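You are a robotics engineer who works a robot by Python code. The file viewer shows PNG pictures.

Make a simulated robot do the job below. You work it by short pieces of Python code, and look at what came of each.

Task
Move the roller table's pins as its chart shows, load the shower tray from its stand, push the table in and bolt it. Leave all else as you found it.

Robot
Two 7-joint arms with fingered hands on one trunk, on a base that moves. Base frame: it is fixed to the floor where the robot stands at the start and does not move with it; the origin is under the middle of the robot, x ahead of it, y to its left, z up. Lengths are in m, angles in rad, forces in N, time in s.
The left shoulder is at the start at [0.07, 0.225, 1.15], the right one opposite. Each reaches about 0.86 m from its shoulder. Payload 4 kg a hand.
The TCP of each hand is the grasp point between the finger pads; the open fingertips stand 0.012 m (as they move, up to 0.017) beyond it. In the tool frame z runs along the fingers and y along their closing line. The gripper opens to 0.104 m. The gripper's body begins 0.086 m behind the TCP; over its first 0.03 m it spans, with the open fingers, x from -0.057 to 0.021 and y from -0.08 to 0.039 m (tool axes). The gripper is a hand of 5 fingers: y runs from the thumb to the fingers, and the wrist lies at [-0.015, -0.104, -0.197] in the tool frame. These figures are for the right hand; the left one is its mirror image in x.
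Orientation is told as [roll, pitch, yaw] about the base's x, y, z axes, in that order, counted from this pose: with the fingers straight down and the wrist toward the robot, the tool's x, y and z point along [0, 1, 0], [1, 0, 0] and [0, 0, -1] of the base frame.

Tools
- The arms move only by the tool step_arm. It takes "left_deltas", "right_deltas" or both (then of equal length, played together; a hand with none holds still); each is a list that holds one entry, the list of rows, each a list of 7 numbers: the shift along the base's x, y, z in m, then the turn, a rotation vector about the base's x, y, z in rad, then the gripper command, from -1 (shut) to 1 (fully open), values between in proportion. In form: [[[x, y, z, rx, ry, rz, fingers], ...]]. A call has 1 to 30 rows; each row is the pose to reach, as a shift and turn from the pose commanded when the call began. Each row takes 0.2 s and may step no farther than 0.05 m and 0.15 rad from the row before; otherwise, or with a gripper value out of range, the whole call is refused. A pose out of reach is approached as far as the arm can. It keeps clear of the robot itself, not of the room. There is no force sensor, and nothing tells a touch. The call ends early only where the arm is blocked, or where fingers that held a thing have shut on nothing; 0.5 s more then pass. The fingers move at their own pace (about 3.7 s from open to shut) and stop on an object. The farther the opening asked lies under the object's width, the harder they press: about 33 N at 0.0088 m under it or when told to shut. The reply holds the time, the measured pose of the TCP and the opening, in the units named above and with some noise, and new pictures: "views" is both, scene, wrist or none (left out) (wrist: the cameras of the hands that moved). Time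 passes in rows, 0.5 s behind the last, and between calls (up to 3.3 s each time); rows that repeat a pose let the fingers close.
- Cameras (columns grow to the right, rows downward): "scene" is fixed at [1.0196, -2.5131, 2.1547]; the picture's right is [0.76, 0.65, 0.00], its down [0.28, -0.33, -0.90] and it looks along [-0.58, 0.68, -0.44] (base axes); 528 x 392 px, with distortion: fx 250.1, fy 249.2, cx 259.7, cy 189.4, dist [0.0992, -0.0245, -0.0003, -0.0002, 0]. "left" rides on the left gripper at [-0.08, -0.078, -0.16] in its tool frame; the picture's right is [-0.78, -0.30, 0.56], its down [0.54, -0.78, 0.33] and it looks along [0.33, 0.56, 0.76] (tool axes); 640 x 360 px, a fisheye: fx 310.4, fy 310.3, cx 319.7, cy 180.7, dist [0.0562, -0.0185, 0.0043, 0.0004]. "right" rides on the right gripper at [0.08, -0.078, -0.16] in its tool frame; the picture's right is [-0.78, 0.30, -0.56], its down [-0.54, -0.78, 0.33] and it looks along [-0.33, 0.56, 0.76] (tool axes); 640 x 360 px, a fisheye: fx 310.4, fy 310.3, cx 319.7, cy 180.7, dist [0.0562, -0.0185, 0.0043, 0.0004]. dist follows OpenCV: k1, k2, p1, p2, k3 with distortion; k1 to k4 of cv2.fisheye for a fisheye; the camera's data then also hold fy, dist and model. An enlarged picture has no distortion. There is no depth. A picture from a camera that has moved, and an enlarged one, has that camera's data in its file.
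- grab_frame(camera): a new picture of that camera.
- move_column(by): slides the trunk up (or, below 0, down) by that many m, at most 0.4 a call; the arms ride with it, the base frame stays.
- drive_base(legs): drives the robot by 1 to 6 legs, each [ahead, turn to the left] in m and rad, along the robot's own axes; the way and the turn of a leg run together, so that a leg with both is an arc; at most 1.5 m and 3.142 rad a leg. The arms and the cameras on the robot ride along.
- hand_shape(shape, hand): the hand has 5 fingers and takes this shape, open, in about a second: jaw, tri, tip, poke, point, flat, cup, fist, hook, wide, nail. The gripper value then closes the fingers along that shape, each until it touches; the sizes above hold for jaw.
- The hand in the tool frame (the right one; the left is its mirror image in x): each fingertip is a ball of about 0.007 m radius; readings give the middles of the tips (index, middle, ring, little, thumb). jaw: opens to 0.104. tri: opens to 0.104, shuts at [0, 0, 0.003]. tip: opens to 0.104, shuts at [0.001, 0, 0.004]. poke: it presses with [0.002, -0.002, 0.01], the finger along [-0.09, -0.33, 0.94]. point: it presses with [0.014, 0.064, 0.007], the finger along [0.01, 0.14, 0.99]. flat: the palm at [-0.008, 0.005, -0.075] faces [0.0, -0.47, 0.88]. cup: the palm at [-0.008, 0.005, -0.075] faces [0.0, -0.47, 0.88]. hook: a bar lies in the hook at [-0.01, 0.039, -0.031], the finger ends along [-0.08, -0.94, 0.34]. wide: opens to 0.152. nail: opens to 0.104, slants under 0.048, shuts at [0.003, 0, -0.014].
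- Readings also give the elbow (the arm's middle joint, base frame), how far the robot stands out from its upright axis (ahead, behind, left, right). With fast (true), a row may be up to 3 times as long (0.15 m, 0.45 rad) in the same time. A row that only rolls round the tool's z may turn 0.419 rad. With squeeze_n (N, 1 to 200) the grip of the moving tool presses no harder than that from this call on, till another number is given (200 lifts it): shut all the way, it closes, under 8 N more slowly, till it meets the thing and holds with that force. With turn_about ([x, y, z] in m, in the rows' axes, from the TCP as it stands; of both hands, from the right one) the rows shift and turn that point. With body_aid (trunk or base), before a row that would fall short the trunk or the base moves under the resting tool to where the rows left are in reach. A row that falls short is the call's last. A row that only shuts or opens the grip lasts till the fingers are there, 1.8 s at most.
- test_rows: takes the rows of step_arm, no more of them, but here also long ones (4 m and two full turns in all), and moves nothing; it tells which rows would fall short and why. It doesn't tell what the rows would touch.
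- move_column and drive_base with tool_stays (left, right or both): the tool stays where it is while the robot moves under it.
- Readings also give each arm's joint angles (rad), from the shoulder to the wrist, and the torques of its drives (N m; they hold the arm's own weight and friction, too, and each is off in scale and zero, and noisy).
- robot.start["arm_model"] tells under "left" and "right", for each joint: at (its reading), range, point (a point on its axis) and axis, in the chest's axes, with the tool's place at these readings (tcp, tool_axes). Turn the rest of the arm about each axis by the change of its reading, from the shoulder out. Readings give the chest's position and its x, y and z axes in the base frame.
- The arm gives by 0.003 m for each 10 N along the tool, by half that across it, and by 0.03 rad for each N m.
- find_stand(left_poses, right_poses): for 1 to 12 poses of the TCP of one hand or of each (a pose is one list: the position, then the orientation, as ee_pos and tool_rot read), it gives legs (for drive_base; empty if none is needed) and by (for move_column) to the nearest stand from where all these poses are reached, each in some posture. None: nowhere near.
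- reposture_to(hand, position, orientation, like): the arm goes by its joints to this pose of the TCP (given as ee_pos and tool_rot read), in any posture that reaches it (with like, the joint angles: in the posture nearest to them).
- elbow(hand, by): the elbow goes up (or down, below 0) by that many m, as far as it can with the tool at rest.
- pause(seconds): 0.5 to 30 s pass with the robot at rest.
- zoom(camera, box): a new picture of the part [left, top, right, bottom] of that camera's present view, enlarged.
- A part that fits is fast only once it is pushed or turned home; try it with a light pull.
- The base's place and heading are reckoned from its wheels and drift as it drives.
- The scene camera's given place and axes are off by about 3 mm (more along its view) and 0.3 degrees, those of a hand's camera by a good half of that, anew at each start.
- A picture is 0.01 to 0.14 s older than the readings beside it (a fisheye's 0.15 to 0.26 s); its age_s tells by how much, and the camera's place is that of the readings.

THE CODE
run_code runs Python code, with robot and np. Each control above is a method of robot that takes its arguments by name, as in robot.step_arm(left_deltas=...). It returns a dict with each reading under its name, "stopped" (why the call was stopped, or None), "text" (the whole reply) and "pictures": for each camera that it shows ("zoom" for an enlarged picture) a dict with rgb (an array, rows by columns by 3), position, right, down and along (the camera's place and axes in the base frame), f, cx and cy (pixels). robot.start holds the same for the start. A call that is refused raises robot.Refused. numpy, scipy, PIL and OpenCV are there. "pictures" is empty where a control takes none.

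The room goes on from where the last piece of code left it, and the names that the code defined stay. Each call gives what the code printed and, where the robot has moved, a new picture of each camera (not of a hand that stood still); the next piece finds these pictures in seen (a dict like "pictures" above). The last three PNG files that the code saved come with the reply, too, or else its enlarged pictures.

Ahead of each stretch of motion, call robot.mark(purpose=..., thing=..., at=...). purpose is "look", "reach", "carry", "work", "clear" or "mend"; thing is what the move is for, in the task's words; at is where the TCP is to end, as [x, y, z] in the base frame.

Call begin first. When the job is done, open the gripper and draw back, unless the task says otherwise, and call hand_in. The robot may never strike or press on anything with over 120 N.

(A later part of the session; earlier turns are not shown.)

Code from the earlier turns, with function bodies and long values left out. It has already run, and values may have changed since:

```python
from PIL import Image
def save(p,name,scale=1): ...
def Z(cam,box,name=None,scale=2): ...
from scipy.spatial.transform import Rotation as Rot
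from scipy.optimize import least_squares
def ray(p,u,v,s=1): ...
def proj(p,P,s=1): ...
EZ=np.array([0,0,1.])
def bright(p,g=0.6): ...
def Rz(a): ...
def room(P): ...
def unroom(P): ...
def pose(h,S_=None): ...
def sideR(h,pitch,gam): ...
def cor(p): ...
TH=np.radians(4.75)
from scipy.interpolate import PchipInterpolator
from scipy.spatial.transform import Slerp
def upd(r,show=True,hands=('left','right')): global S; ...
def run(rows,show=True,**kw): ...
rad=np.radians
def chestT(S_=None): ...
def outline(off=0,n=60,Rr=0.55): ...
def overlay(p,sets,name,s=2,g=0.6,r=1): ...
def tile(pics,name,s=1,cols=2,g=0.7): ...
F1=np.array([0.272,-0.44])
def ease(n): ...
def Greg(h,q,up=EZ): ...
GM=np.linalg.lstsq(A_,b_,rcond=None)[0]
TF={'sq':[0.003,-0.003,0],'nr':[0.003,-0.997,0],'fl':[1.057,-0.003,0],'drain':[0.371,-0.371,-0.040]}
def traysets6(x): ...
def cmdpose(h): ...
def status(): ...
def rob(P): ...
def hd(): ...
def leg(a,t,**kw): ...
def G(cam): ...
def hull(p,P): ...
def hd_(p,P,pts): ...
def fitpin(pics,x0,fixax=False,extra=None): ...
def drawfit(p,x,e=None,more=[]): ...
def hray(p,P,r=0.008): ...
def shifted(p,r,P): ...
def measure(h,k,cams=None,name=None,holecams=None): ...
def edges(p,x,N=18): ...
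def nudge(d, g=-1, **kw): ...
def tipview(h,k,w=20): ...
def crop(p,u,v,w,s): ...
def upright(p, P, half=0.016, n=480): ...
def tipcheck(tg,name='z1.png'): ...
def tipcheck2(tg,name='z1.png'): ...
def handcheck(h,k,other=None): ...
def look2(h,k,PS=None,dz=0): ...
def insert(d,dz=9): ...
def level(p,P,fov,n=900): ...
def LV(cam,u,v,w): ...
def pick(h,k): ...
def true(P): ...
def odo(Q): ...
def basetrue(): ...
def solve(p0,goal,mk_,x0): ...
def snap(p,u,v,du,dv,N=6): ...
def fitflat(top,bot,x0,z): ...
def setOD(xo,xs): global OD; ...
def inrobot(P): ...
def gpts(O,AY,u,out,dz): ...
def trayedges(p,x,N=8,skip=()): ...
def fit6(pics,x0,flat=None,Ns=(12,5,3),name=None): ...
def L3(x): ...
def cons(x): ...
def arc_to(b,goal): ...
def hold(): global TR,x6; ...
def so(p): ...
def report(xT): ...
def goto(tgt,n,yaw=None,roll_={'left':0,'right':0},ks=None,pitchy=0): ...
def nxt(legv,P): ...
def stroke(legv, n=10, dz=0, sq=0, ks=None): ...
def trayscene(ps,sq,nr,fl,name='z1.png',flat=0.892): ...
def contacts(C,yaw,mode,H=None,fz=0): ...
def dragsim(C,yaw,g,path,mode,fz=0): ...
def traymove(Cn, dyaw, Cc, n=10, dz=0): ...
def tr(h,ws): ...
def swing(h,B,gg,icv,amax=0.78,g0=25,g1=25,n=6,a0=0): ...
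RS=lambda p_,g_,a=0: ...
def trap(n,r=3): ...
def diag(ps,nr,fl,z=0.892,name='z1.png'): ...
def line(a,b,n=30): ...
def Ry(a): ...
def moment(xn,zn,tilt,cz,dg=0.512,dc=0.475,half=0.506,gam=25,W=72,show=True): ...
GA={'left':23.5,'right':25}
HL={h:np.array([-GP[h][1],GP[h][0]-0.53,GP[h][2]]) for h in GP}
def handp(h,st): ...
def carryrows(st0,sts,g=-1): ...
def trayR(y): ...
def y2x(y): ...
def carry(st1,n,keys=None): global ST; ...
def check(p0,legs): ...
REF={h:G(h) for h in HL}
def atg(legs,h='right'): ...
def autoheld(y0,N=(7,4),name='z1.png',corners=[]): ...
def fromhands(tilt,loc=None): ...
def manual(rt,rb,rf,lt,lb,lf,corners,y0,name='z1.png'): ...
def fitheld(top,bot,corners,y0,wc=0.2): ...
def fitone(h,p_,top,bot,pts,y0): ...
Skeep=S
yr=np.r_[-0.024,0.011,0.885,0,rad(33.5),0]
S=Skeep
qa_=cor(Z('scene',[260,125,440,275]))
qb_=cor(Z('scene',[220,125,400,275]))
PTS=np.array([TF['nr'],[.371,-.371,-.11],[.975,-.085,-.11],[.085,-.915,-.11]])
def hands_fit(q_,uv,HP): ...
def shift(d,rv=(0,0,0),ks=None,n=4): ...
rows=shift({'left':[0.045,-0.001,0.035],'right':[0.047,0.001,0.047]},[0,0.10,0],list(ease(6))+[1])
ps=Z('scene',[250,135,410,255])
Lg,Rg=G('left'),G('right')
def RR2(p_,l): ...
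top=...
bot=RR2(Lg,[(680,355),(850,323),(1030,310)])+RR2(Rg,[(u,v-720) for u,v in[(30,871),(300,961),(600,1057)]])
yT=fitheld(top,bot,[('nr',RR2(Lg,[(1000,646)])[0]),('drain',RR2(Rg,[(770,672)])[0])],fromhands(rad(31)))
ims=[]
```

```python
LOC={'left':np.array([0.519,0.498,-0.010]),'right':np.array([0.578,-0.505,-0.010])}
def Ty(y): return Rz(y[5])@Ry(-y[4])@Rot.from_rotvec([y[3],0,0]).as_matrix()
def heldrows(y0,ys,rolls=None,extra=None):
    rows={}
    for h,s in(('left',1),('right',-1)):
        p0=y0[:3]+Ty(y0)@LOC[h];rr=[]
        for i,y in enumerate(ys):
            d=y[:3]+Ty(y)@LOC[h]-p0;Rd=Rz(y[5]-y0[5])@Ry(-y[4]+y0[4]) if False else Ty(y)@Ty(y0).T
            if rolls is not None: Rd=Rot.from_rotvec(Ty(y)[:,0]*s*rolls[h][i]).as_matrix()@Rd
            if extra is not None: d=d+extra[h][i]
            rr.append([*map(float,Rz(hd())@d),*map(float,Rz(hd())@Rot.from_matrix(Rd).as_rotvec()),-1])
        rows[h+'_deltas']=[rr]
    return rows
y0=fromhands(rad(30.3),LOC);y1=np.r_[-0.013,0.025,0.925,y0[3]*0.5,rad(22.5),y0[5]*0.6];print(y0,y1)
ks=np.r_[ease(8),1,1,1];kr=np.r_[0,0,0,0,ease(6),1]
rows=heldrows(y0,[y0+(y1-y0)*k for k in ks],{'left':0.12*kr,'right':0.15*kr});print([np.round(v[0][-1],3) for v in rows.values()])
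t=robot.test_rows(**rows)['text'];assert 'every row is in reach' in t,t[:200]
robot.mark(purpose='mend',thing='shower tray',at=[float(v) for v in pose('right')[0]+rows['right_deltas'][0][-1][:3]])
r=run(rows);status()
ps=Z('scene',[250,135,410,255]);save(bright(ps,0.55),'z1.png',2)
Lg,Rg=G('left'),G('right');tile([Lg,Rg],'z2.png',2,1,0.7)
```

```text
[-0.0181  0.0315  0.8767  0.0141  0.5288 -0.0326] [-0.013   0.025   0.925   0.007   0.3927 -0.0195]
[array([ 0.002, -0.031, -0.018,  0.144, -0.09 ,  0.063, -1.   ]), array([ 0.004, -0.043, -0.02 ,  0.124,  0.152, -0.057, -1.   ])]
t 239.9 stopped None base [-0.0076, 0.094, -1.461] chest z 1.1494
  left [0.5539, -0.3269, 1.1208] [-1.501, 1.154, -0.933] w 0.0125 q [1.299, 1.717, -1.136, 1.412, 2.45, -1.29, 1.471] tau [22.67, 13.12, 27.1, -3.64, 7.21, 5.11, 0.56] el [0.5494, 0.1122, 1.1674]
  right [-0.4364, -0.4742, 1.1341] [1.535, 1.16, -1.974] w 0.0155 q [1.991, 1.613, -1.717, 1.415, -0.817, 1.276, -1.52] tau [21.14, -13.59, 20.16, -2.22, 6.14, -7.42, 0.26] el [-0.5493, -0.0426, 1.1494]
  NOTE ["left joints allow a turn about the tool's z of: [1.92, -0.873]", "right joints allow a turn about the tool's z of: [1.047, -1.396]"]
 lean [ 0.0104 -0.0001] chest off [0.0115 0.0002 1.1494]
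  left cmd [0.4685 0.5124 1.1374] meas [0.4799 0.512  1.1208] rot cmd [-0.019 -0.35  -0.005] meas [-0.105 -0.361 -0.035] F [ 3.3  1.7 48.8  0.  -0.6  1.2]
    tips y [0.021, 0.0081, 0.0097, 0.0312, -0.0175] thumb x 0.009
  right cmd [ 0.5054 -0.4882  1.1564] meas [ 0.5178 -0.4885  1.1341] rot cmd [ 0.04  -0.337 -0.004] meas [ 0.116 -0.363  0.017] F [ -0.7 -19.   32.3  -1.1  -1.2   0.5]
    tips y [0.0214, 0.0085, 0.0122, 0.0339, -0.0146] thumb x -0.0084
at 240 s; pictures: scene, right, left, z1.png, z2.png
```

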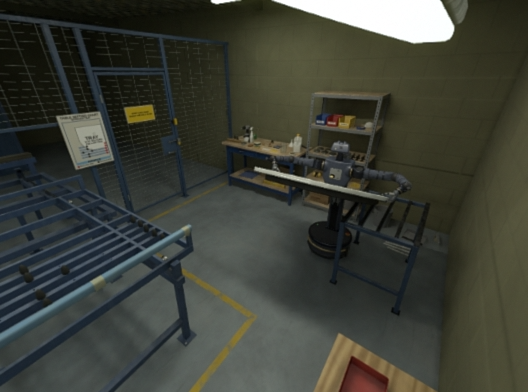

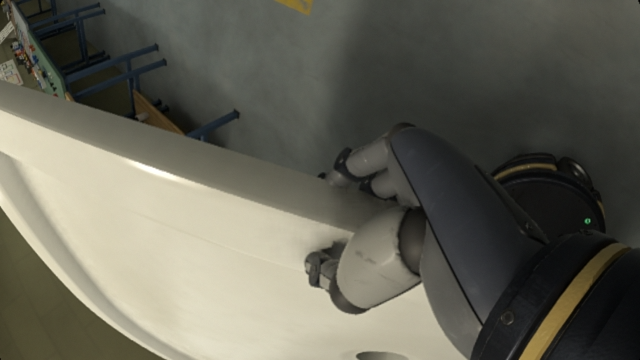

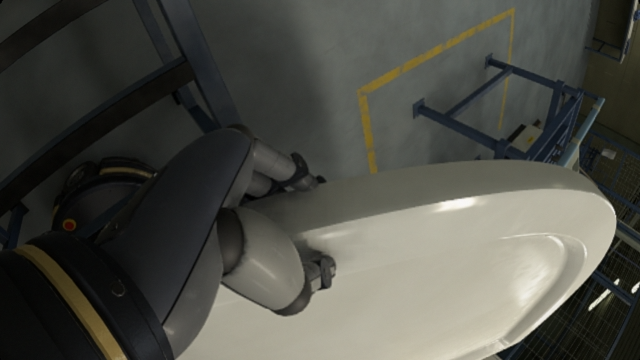

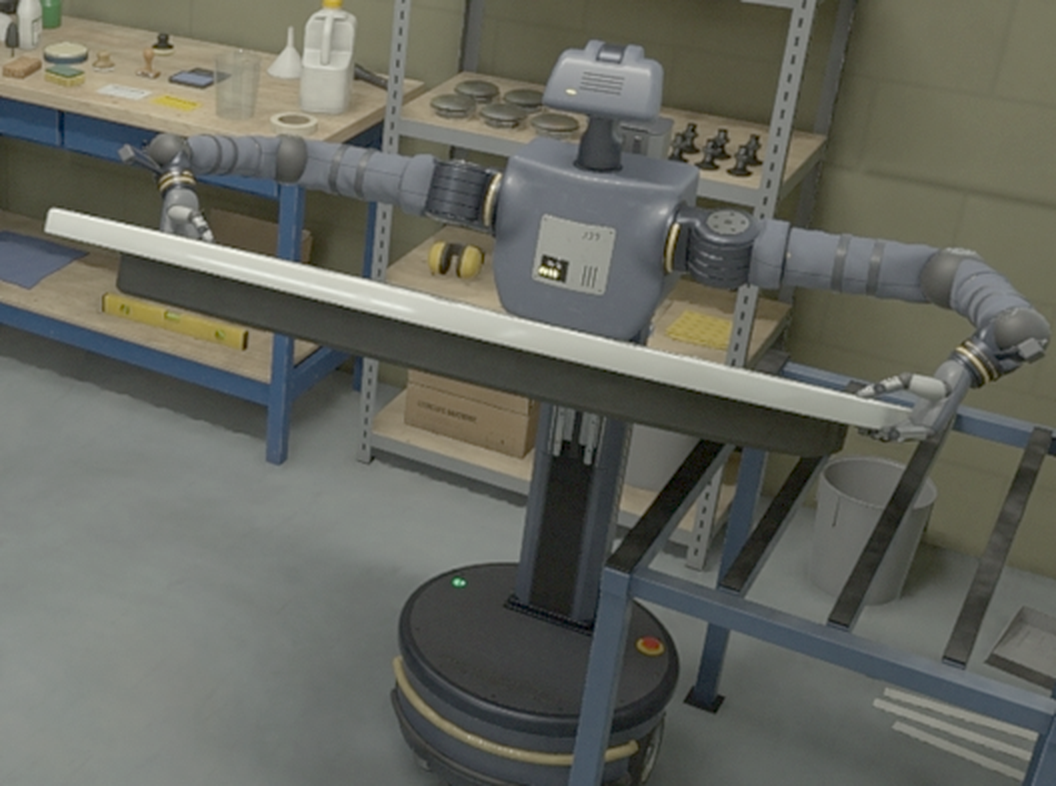

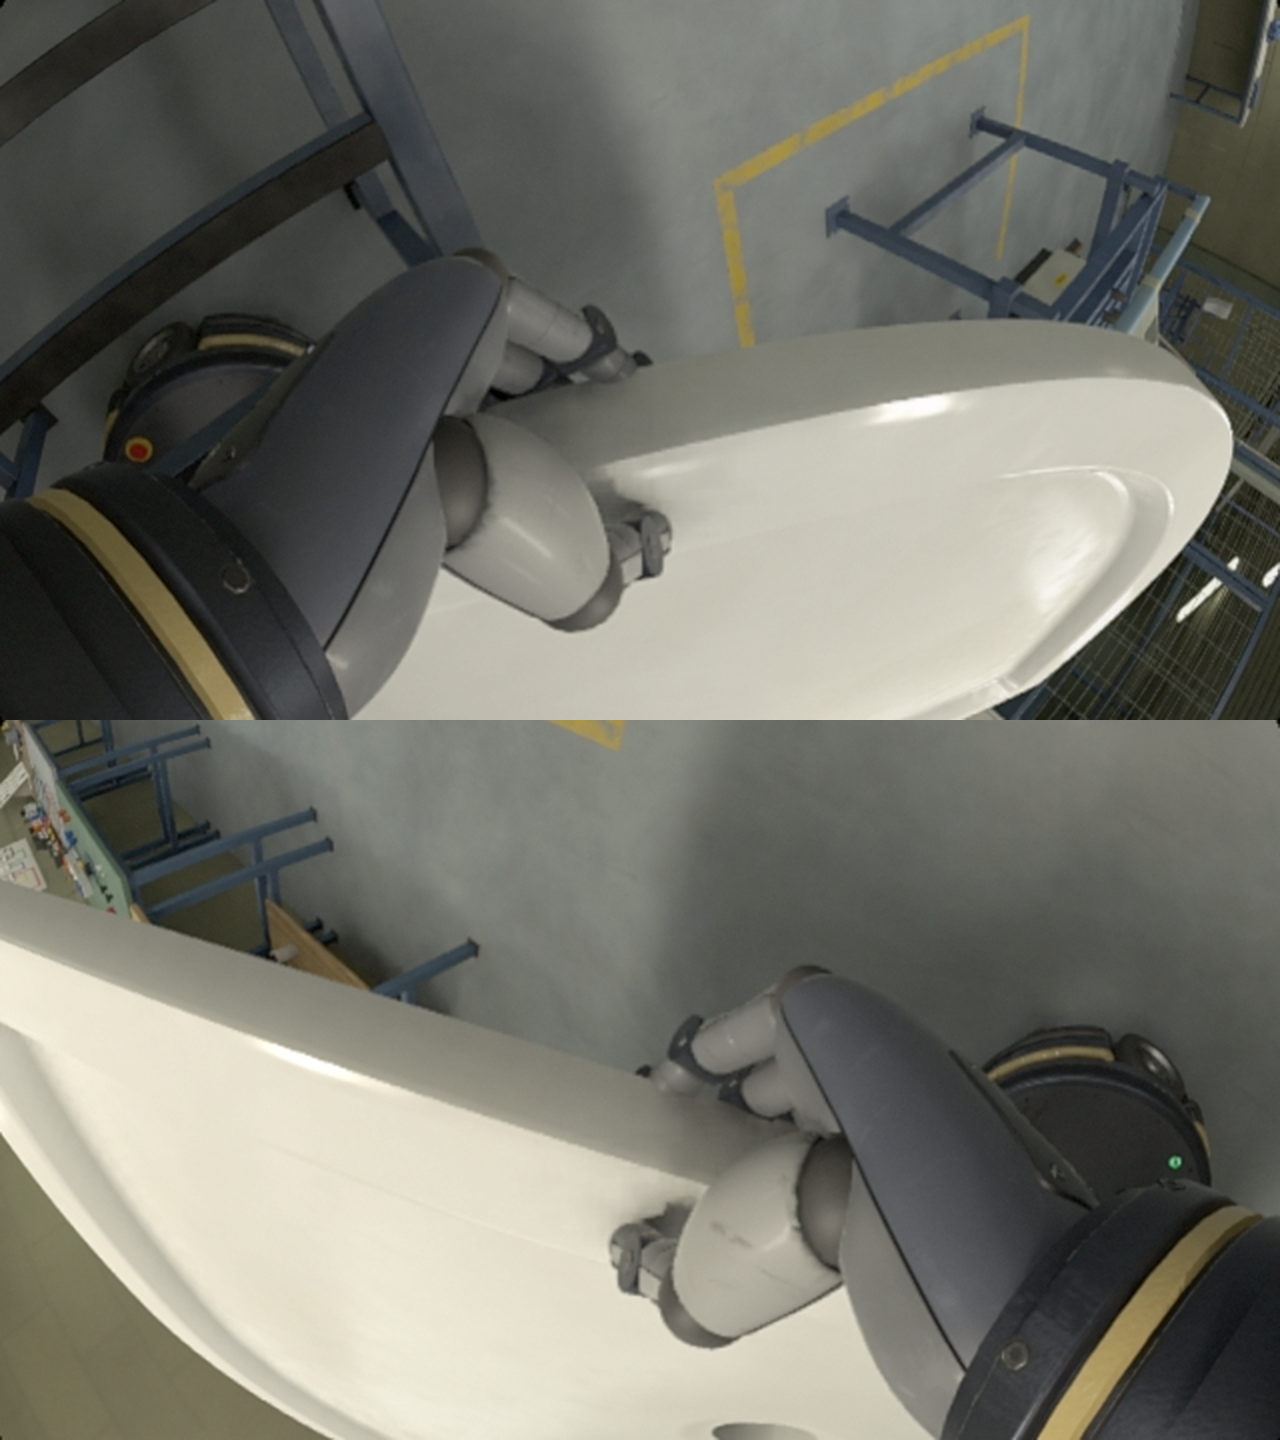

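```python
def fit2(lt,lb,rt,rb,cs,y0):
    return fitheld(RR2(Lg,lt)+RR2(Rg,[(u,v-720) for u,v in rt]),RR2(Lg,lb)+RR2(Rg,[(u,v-720) for u,v in rb]),cs,y0)
sq_=so(ps)
yT=fit2([(700,438),(900,397),(1120,378),(1231,440),(1140,595)],[(680,357),(850,329),(1030,320)],[(100,977),(400,1090),(660,1172),(60,1200),(170,1322),(300,1420)],[(30,889),(300,968),(600,1064)],[('nr',RR2(Lg,[(1020,696)])[0]),('drain',RR2(Rg,[(766,717)])[0]),('nr',ray(sq_,52/2,208/2))],fromhands(rad(25),LOC))
overlay(sq_,traysets6(y2x(yT))[:2]+[((outline(0.085,40)-0.10*EZ)@trayR(yT).T+y2x(yT)[:3],(255,255,0))],'z1.png',2,0.55,1)
def Mnow(y): return 75*(y[:3]+Ty(y)@[0.475,0,-0.055])[0]+sum((Greg(h,np.array(S[h+'_joint angles']),EZ)@GM)[0] for h in HL)
print('M',Mnow(yT),'(threshold about 64)')
```

```text
near edge [-0.0064  0.0346  0.9006] roll,tilt,yaw [ 1.4 25.  -1.7] res [0.6, -0.3, -0.8, -0.2, -0.3, 0.4, 0.5, -0.1, 0.5, 1.2, 0.6, 1.0, 0.3, -0.4, 0.9, -0.5, -0.8, -0.1, 0.0, -1.7, -1.2, 0.1, -2.6, 0.2, -0.2, -0.8]
  left tcp in tray [ 1.0218 -0.5205 -0.012 ]
  right tcp in tray [ 0.0228 -0.5879 -0.0047]
M 41.93801315323462 (threshold about 64)
at 240 s; pictures: z1.png
```

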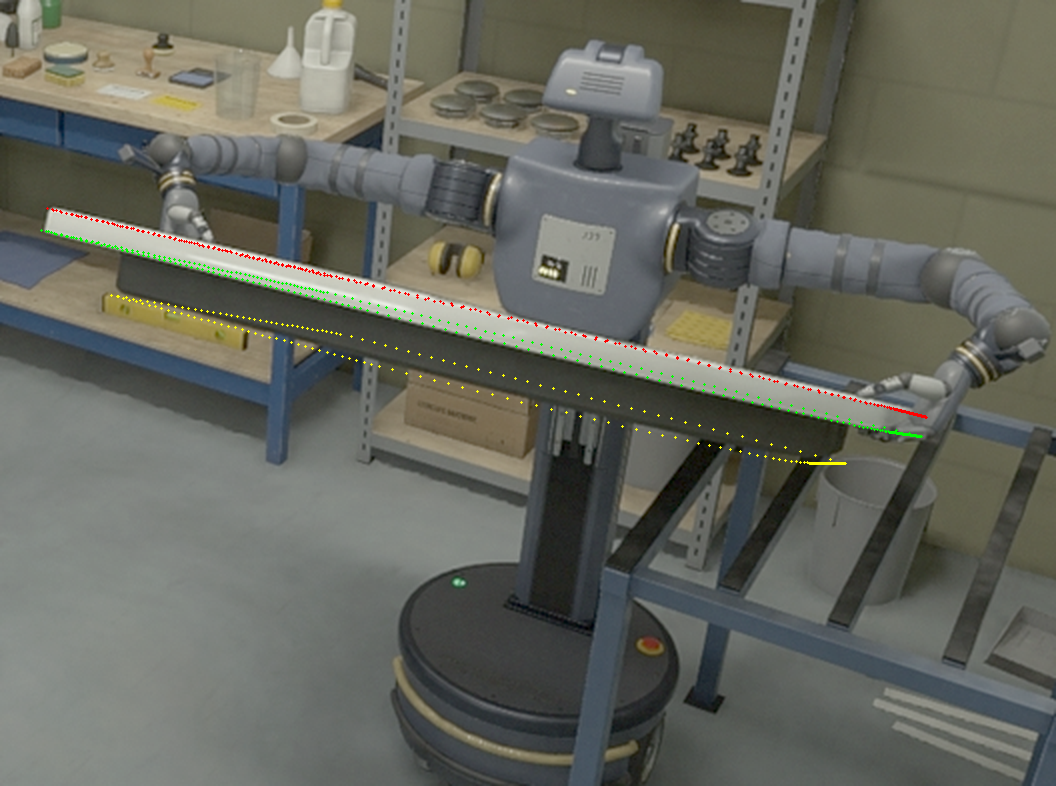

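```python
CM0={h:inrobot(cmdpose(h)[0]) for h in HL}
robot.mark(purpose='mend',thing='shower tray',at=atg([[0,0.92]]))
r=leg(0,0.92);status();print(basetrue())
def cmd_after(h):
    c,A=chestT();p_,R_=pose(h);return inrobot(cmdpose(h)[0]),A.T@R_
for h in HL: print(h,CM0[h]-cmd_after(h)[0])
ps=Z('scene',[275,125,455,275],'z1.png',2)
```

```text
t 243.1 stopped None base [-0.0089, 0.0918, -0.569] chest z 1.1499
  left [0.6727, 0.2683, 1.1205] [-1.492, 1.154, -0.025] w 0.0125 q [1.297, 1.723, -1.134, 1.421, 2.443, -1.283, 1.478] tau [22.41, 12.78, 27.21, -3.58, 7.27, 5.05, 0.57] el [0.3251, 0.536, 1.1672]
  right [0.1648, -0.5976, 1.1353] [1.529, 1.155, -1.089] w 0.0155 q [1.988, 1.613, -1.714, 1.414, -0.819, 1.278, -1.524] tau [21.51, -14.07, 20.61, -2.08, 6.07, -7.35, 0.32] el [-0.2454, -0.4174, 1.1492]
 room pose [-0.0013  0.0922 -0.6519]
  took (0, 0.92, 3.2) expected pose [ 0.0002  0.0943 -0.6239]
 lean [0.0104 0.0005] chest off [0.0113 0.0022 1.1499]
  left cmd [0.4687 0.5149 1.1248] meas [0.4791 0.5159 1.1205] rot cmd [-0.087 -0.367 -0.026] meas [-0.1   -0.359 -0.028] F [ 0.8  3.4 48.8  0.4 -0.3  1.1]
    tips y [0.021, 0.0081, 0.0105, 0.0337, -0.0175] thumb x 0.009
  right cmd [ 0.5058 -0.4855  1.1411] meas [ 0.5178 -0.4872  1.1353] rot cmd [ 0.124 -0.375  0.035] meas [ 0.112 -0.367  0.016] F [ 14.9 -12.3  33.6   0.2  -1.3   0.5]
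    tips y [0.0214, 0.0082, 0.013, 0.0339, -0.0146] thumb x -0.0084
[ 0.0053  0.0584 -0.6582]
left [-0.0001 -0.0025  0.0126]
right [-0.0004 -0.0027  0.0153]
at 243 s; pictures: scene, right, left, z1.png
```

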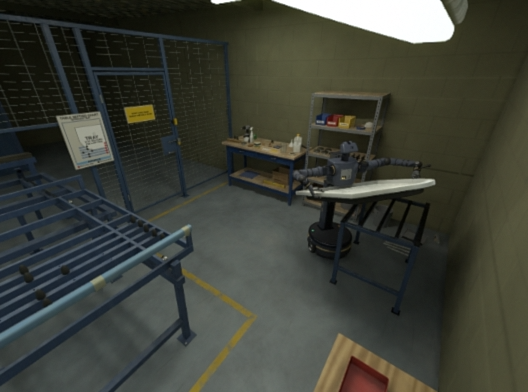

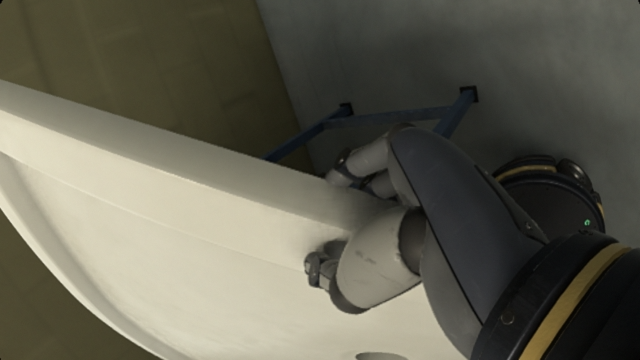

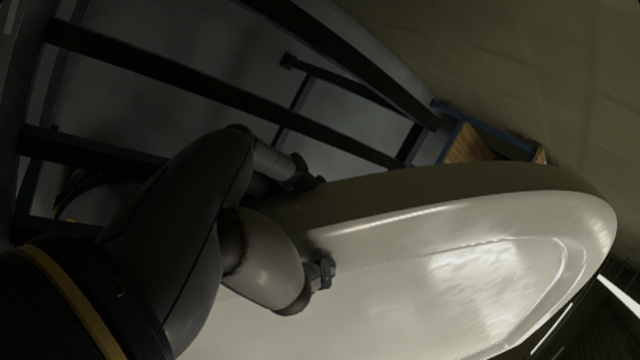

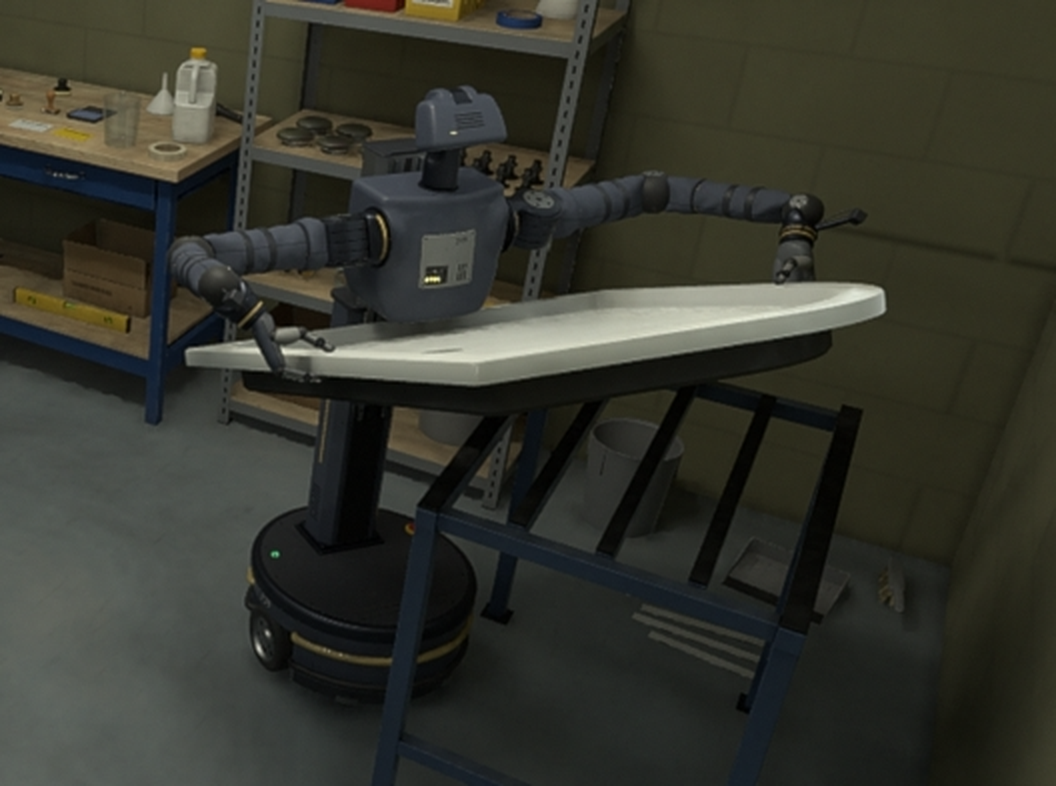

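```python
LOC={'left':np.array([0.5205,0.492,-0.010]),'right':np.array([0.588,-0.507,-0.007])}
def absrows(W,C0):
    # W: hand -> list of (robot-frame position, rotation, grip); C0: hand -> commanded pose now
    return {h+'_deltas':[[[*map(float,Rz(hd())@(p_-C0[h][0])),*map(float,Rz(hd())@Rot.from_matrix(R_@C0[h][1].T).as_rotvec()),float(g_)] for p_,R_,g_ in W[h]]] for h in W}
def Rx(a): return Rot.from_rotvec([a,0,0]).as_matrix()
C0={h:cmd_after(h) for h in HL}
y0=fromhands(rad(25),LOC);y1=np.r_[0.012,0.015,0.893,0,rad(3.5),0];y2=np.r_[0.012,0.015,0.892,0,0,0]
ys=PchipInterpolator([-1,0,13,17,18],np.array([y0,y0,y1,y2,y2]))(np.arange(1,18));W={}
for h,s in(('left',1),('right',-1)):
    off=CM0[h]-(y0[:3]+Ty(y0)@LOC[h]);W[h]=[]
    for i,y in enumerate(ys):
        k=np.clip((i-12)/4,0,1);phi=max(0,(y[4]-rad(3.5))*rad(20.3)/rad(21.5))
        W[h].append((y[:3]+Ty(y)@LOC[h]+off*(1-k)-EZ*0.006*k+EZ*0.004*(i==0),Ry(-phi)@Rx(-s*0.035*min(1,phi/rad(10)))@sideR(h,rad(18),rad(GA[h])),-1))
rows=absrows(W,C0);print([np.round([v[0][0],v[0][-1]],3) for v in rows.values()],[W[h][-1][0] for h in W])
t=robot.test_rows(**rows)['text'];assert 'every row is in reach' in t,t[:200]
robot.mark(purpose='mend',thing='shower tray',at=[float(v) for v in rob(W['right'][-1][0])])
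r=run(rows);status()
ps=Z('scene',[275,145,455,295],'z1.png',2)
Lg,Rg=G('left'),G('right');tile([Lg,Rg],'z2.png',2,1,0.7)
```

```text
[array([[-0.   , -0.003,  0.014,  0.072, -0.014,  0.009, -1.   ],
       [ 0.05 , -0.041, -0.249,  0.291,  0.261,  0.003, -1.   ]]), array([[-0.   , -0.003,  0.017, -0.047,  0.063, -0.024, -1.   ],
       [ 0.076, -0.056, -0.262,  0.109,  0.378, -0.017, -1.   ]])] [array([0.5325, 0.507 , 0.876 ]), array([ 0.6  , -0.492,  0.879])]
t 244.0 stopped stopped in row 3 (right hand): the arm was blocked; the commanded pose is now the measured one base [-0.0089, 0.0918, -0.569] chest z 1.1505
  left [0.6722, 0.266, 1.0994] [-1.613, 1.145, -0.18] w 0.0124 q [1.269, 1.714, -1.203, 1.389, 2.552, -1.265, 1.346] tau [22.17, 12.93, 26.37, -2.84, 8.73, 3.15, 1.12] el [0.3283, 0.5349, 1.162]
  right [0.1615, -0.5979, 1.0999] [1.721, 1.146, -0.874] w 0.0149 q [1.908, 1.63, -1.784, 1.382, -0.653, 1.218, -1.709] tau [20.41, -10.54, 20.05, -1.58, 8.01, -4.56, 0.62] el [-0.2468, -0.4137, 1.1447]
  NOTE ["left joints allow a turn about the tool's z of: [1.92, -0.873]", "right joints allow a turn about the tool's z of: [1.047, -1.222]", 'stopped in row 3 (right hand): the arm was blocked; the commanded pose is now the measured one']
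 lean [ 0.0119 -0.0004] chest off [0.0129 0.0024 1.1505]
  left cmd [0.4685 0.5126 1.1191] meas [0.4799 0.5137 1.0994] rot cmd [-0.114 -0.377 -0.049] meas [-0.148 -0.388 -0.067] F [-0.7  2.8 49.   0.1  0.5  1. ]
    tips y [0.0188, 0.0081, 0.0118, 0.0339, -0.0157] thumb x 0.011
  right cmd [ 0.505  -0.4876  1.1326] meas [ 0.5152 -0.4892  1.0999] rot cmd [ 0.121 -0.36   0.022] meas [ 0.186 -0.405  0.045] F [ 8.6 -9.  32.4  1.  -1.6  0.6]
    tips y [0.019, 0.0081, 0.013, 0.0373, -0.0135] thumb x -0.011
at 244 s; pictures: scene, right, left, z1.png, z2.png
```

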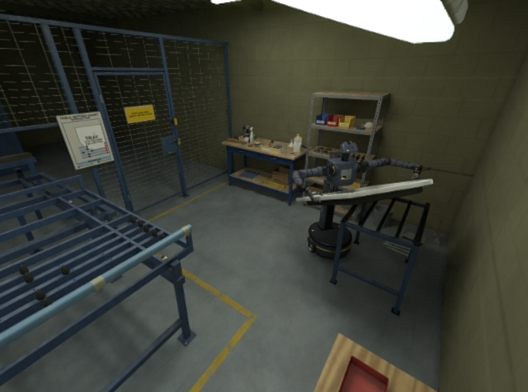

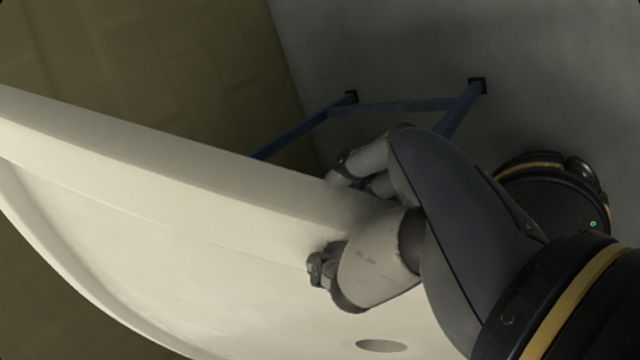

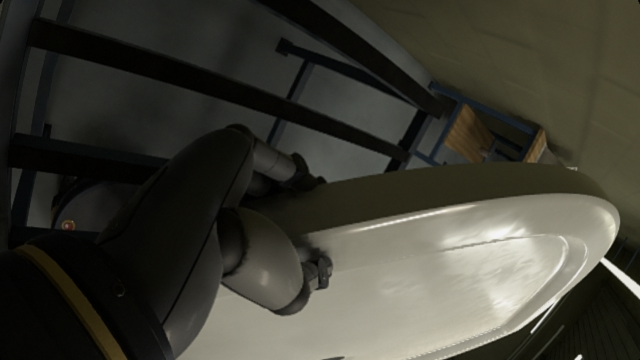

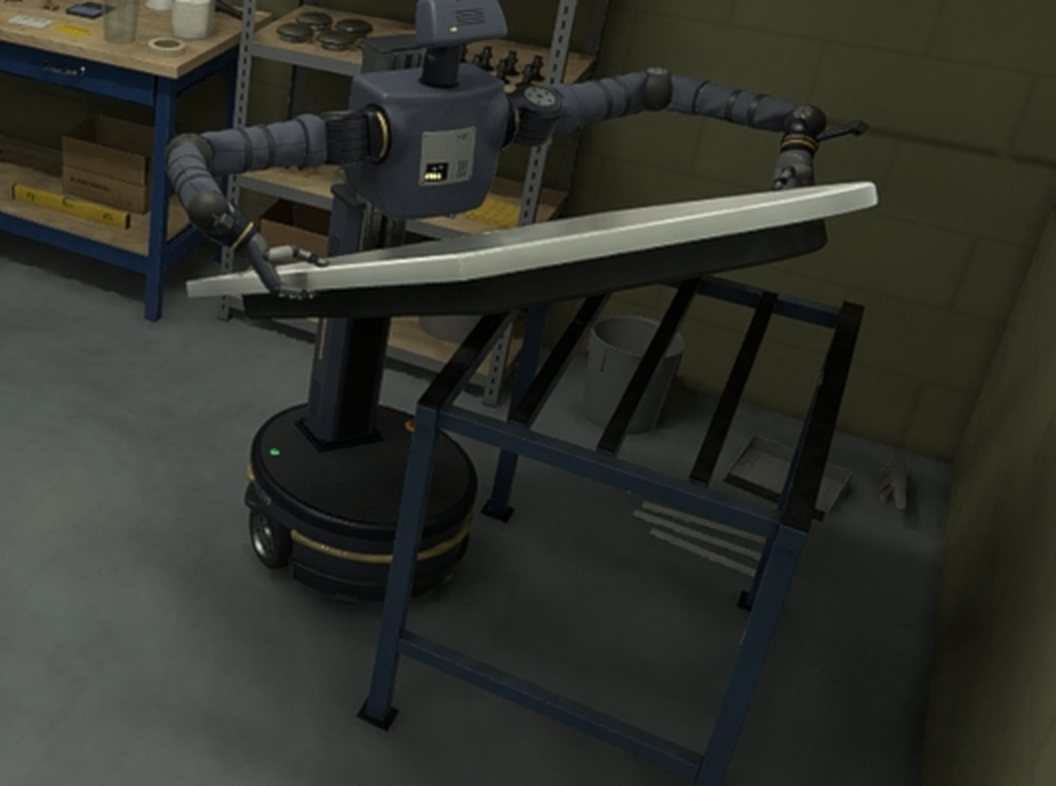

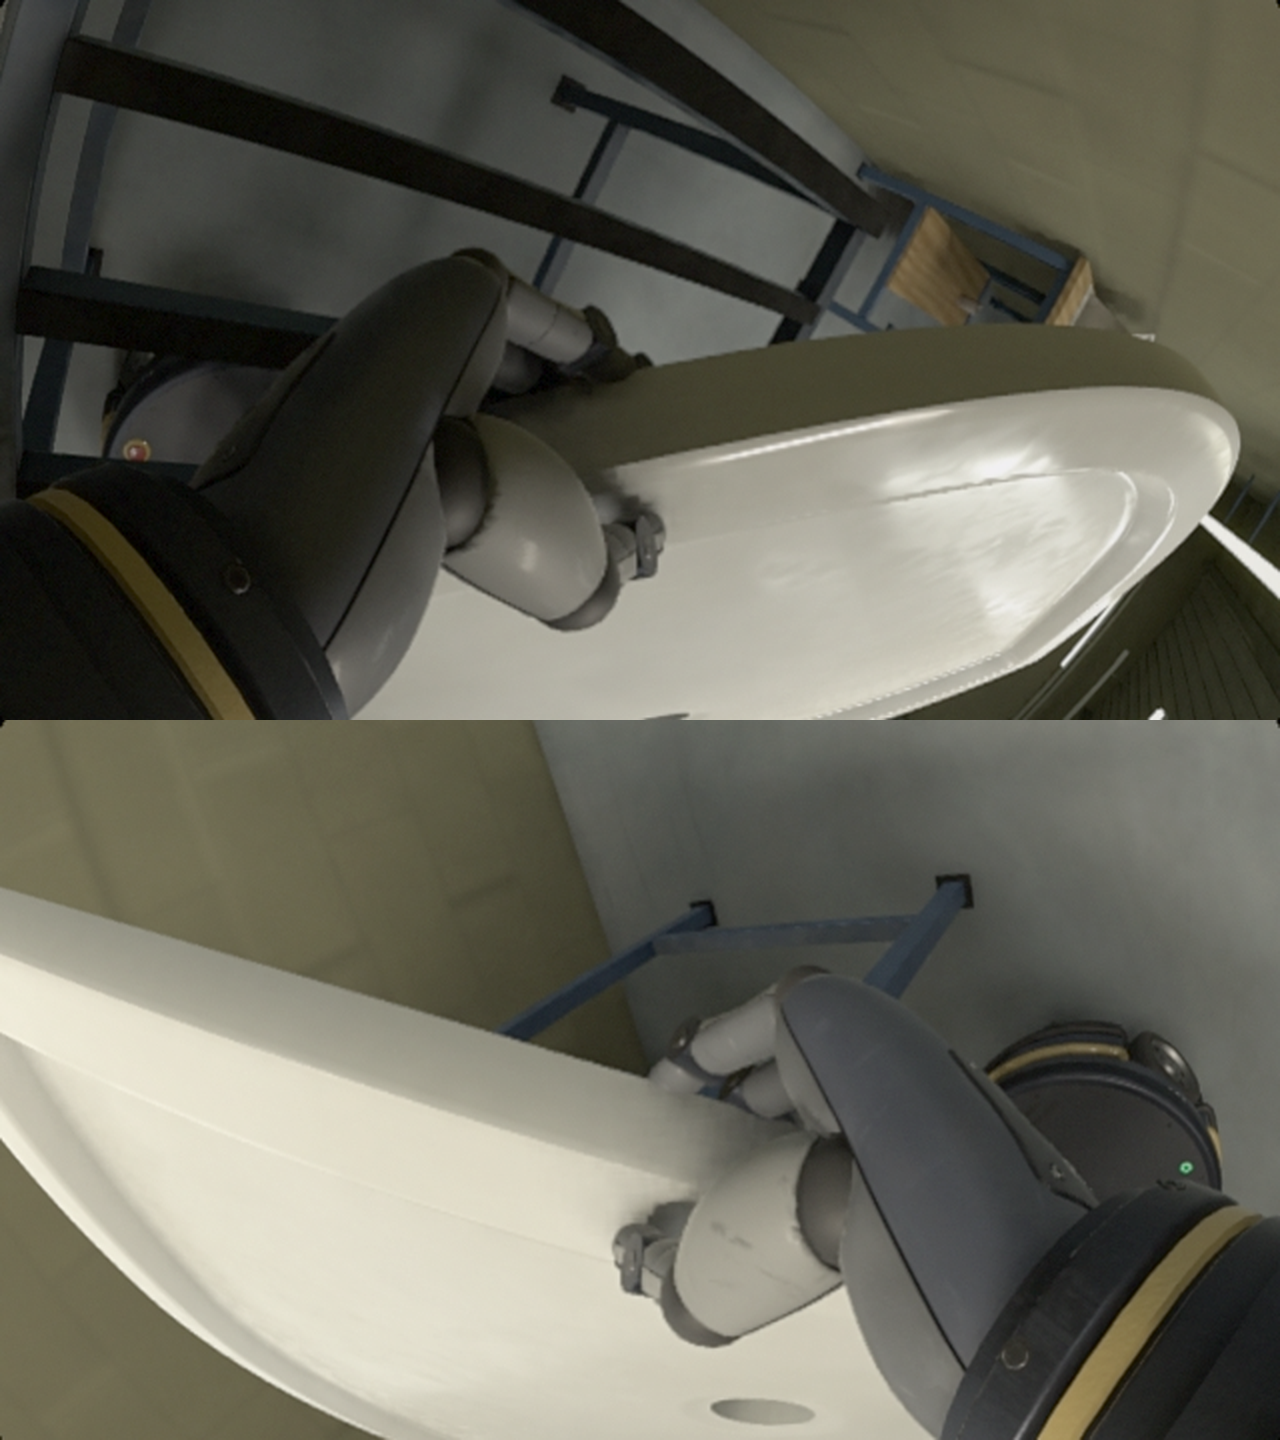

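```python
r=upd(robot.pause(seconds=0.5));status()
ps=Z('scene',[275,145,455,295]);sq_=so(ps);Lg,Rg=G('left'),G('right')
yT=fit2([(700,447),(900,409),(1120,387),(1240,440),(1140,585)],[(680,360),(850,334),(1030,323)],[(100,978),(400,1092),(660,1172),(60,1203),(170,1312),(340,1420)],[(30,896),(300,973),(600,1063)],[('nr',RR2(Lg,[(1032,663)])[0]),('drain',RR2(Rg,[(763,691)])[0]),('sq',ray(sq_,187/2,281/2))],fromhands(rad(28),LOC))
overlay(sq_,traysets6(y2x(yT))[:2],'z1.png',2,0.55,1)
ims=[]
for p_ in(Lg,Rg): overlay(p_,traysets6(y2x(yT))[:2],'tmp.jpg',1.5,0.7,1);ims.append(np.array(Image.open('tmp.jpg')))
tile(ims,'z2.png',1,1,1)
```

```text
t 244.5 stopped None base [-0.0089, 0.0918, -0.569] chest z 1.1493
  left [0.6722, 0.2666, 1.1004] [-1.606, 1.152, -0.174] w 0.0124 q [1.269, 1.714, -1.201, 1.389, 2.546, -1.269, 1.354] tau [22.68, 12.06, 27.68, -2.8, 8.96, 3.69, 0.66] el [0.3283, 0.5349, 1.162]
  right [0.1608, -0.5975, 1.1089] [1.665, 1.15, -0.933] w 0.0149 q [1.92, 1.628, -1.758, 1.393, -0.7, 1.23, -1.66] tau [21.72, -12.41, 21.03, -1.53, 7.85, -6.02, 0.4] el [-0.2452, -0.4124, 1.1494]
 lean [ 0.0105 -0.0001] chest off [0.0112 0.0015 1.1493]
  left cmd [0.4684 0.5126 1.1191] meas [0.4796 0.5142 1.1004] rot cmd [-0.112 -0.372 -0.061] meas [-0.148 -0.38  -0.066] F [ 1.4  1.7 50.2  0.1  0.1  0.7]
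    tips y [0.0186, 0.0081, 0.0113, 0.0351, -0.0161] thumb x 0.0103
  right cmd [ 0.505  -0.4875  1.1326] meas [ 0.5143 -0.4893  1.1089] rot cmd [ 0.11  -0.37   0.036] meas [ 0.165 -0.393  0.04 ] F [ 13.1 -10.7  33.9   0.5  -1.7   0.6]
    tips y [0.019, 0.0081, 0.013, 0.0356, -0.0135] thumb x -0.011
near edge [0.0129 0.0233 0.8492] roll,tilt,yaw [ 1.5 28.5 -0.6] res [0.2, -0.2, -0.2, 0.4, -0.9, -1.3, 0.8, 1.3, 0.9, 1.3, 1.0, 0.6, 0.4, -0.1, -0.2, -0.1, 0.3, -0.5, 0.1, -0.1, -0.6, -0.3, -1.2, -1.2, -1.0, -0.5]
  left tcp in tray [ 1.0255 -0.5255 -0.0128]
  right tcp in tray [ 0.0224 -0.5692 -0.0008]
at 244 s; pictures: scene, right, z1.png, z2.png
```

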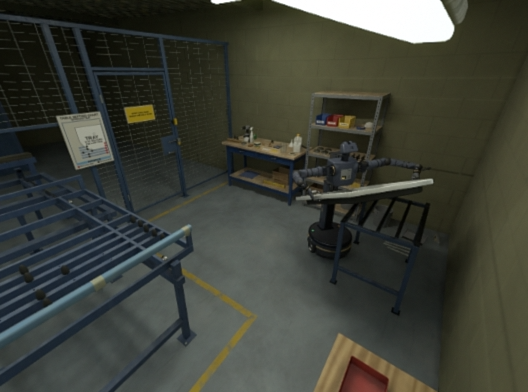

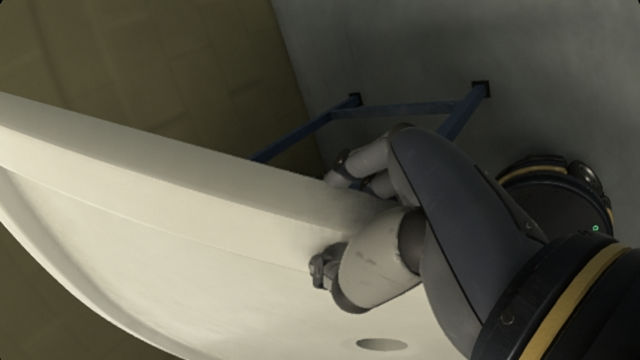

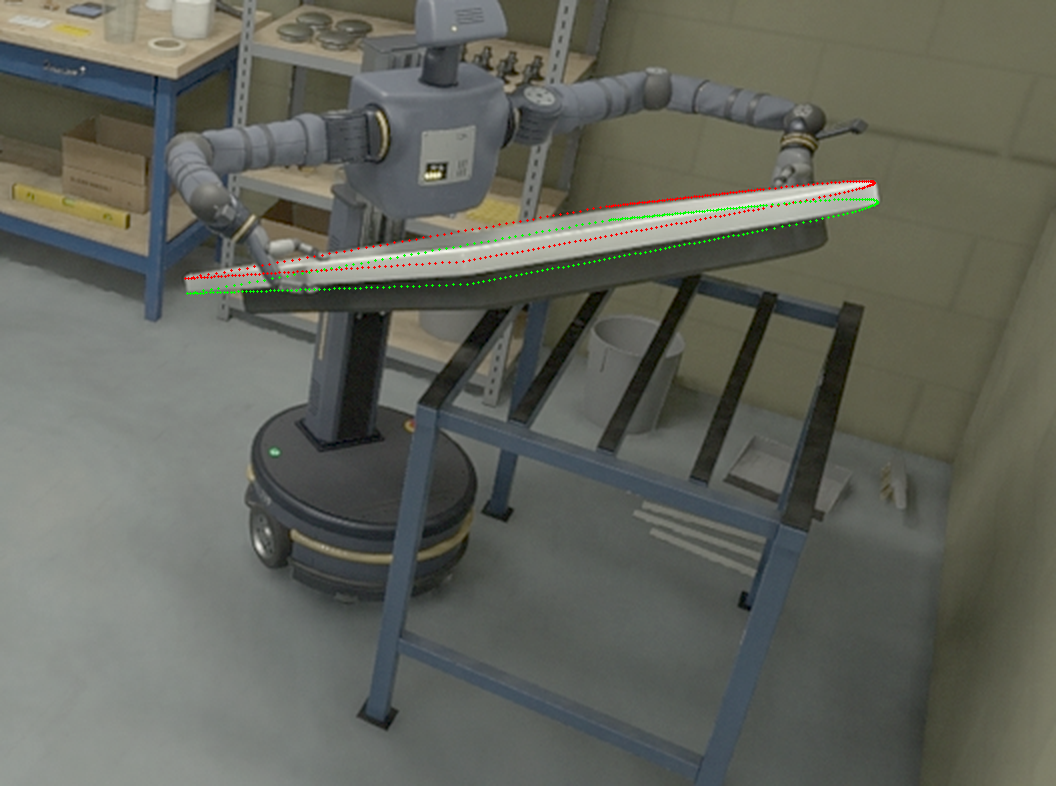

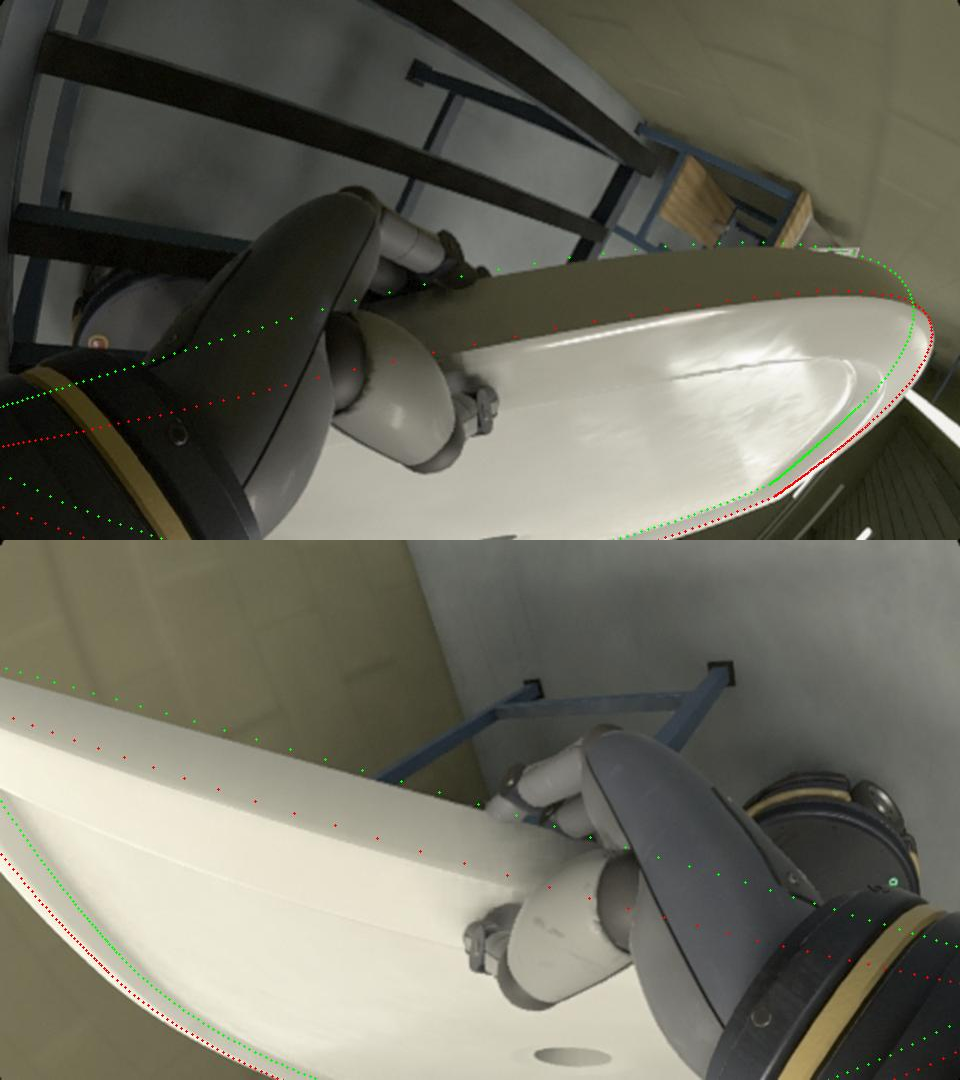

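```python
RVc={'left':[-0.113,-0.374,-0.055],'right':[0.116,-0.365,0.029]}
C0={h:(inrobot(cmdpose(h)[0]),Rot.from_rotvec(RVc[h]).as_matrix()@sideR(h,rad(18),rad(25))) for h in HL}
LOC={'left':np.array([0.525,0.495,-0.010]),'right':np.array([0.58,-0.507,-0.005])}
y0=fromhands(rad(29),LOC);y2=np.r_[0.005,0.018,0.892,0,0,rad(-0.5)];print(y0)
ks=ease(20);W={}
for h,s in(('left',1),('right',-1)):
    off=C0[h][0]-(y0[:3]+Ty(y0)@LOC[h]);W[h]=[];sl=Slerp([0,1],Rot.from_matrix([C0[h][1],sideR(h,rad(17),rad(GA[h]))]))
    for k in ks:
        y=y0+(y2-y0)*k;W[h].append((y[:3]+Ty(y)@LOC[h]+off*(1-k)-EZ*(0.005 if s>0 else 0.009)*k,sl(min(1,k*1.1)).as_matrix(),-1))
rows=absrows(W,C0);print([W[h][-1][0] for h in W])
t=robot.test_rows(**rows)['text'];assert 'every row is in reach' in t,t[:200]
robot.mark(purpose='mend',thing='shower tray',at=[float(v) for v in rob(W['right'][-1][0])])
r=run(rows);status()
ps=Z('scene',[275,150,455,300],'z1.png',2)
Lg,Rg=G('left'),G('right');tile([Lg,Rg],'z2.png',2,1,0.7)
```

```text
[ 0.0103  0.0297  0.8435  0.0257  0.5061 -0.0234]
[array([0.5343, 0.5084, 0.877 ]), array([ 0.5806, -0.494 ,  0.878 ])]
t 249.0 stopped None base [-0.0089, 0.0918, -0.569] chest z 1.1503
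  left [0.7184, 0.2294, 0.8811] [-0.5, 1.315, 0.916] w 0.0119 q [1.035, 1.311, -1.264, 1.026, 2.302, -1.225, 1.396] tau [11.14, 12.77, 5.96, -0.51, -0.66, -0.36, -0.25] el [0.4208, 0.4582, 1.102]
  right [0.2169, -0.6378, 0.8813] [0.566, 1.318, -2.02] w 0.0139 q [1.454, 1.18, -1.895, 0.888, -0.541, 1.134, -1.838] tau [9.09, 2.2, 2.54, -2.96, -0.81, -1.89, -0.28] el [-0.1089, -0.4644, 1.1283]
  NOTE ["left joints allow a turn about the tool's z of: [0.873, -0.698]", "right joints allow a turn about the tool's z of: [0.349, -0.873]"]
 lean [0.0007 0.0007] chest off [0.0011 0.0022 1.1503]
  left cmd [0.5346 0.5087 0.8767] meas [0.5386 0.5078 0.8811] rot cmd [-0.006  0.031 -0.015] meas [-0.059 -0.015 -0.025] F [-3.6  3.7  6.7  0.9 -0.4  0.2]
    tips y [0.021, 0.006, 0.0057, 0.0278, -0.0192] thumb x 0.0019
  right cmd [ 0.5805 -0.494   0.8778] meas [ 0.5833 -0.493   0.8813] rot cmd [-0.013 -0.004 -0.012] meas [ 0.063 -0.033 -0.005] F [ 2.4 -6.4 -9.3 -0.2 -1.1  0.2]
    tips y [0.0168, 0.0022, 0.0071, 0.0255, -0.0205] thumb x -0.003
at 249 s; pictures: scene, right, left, z1.png, z2.png
```

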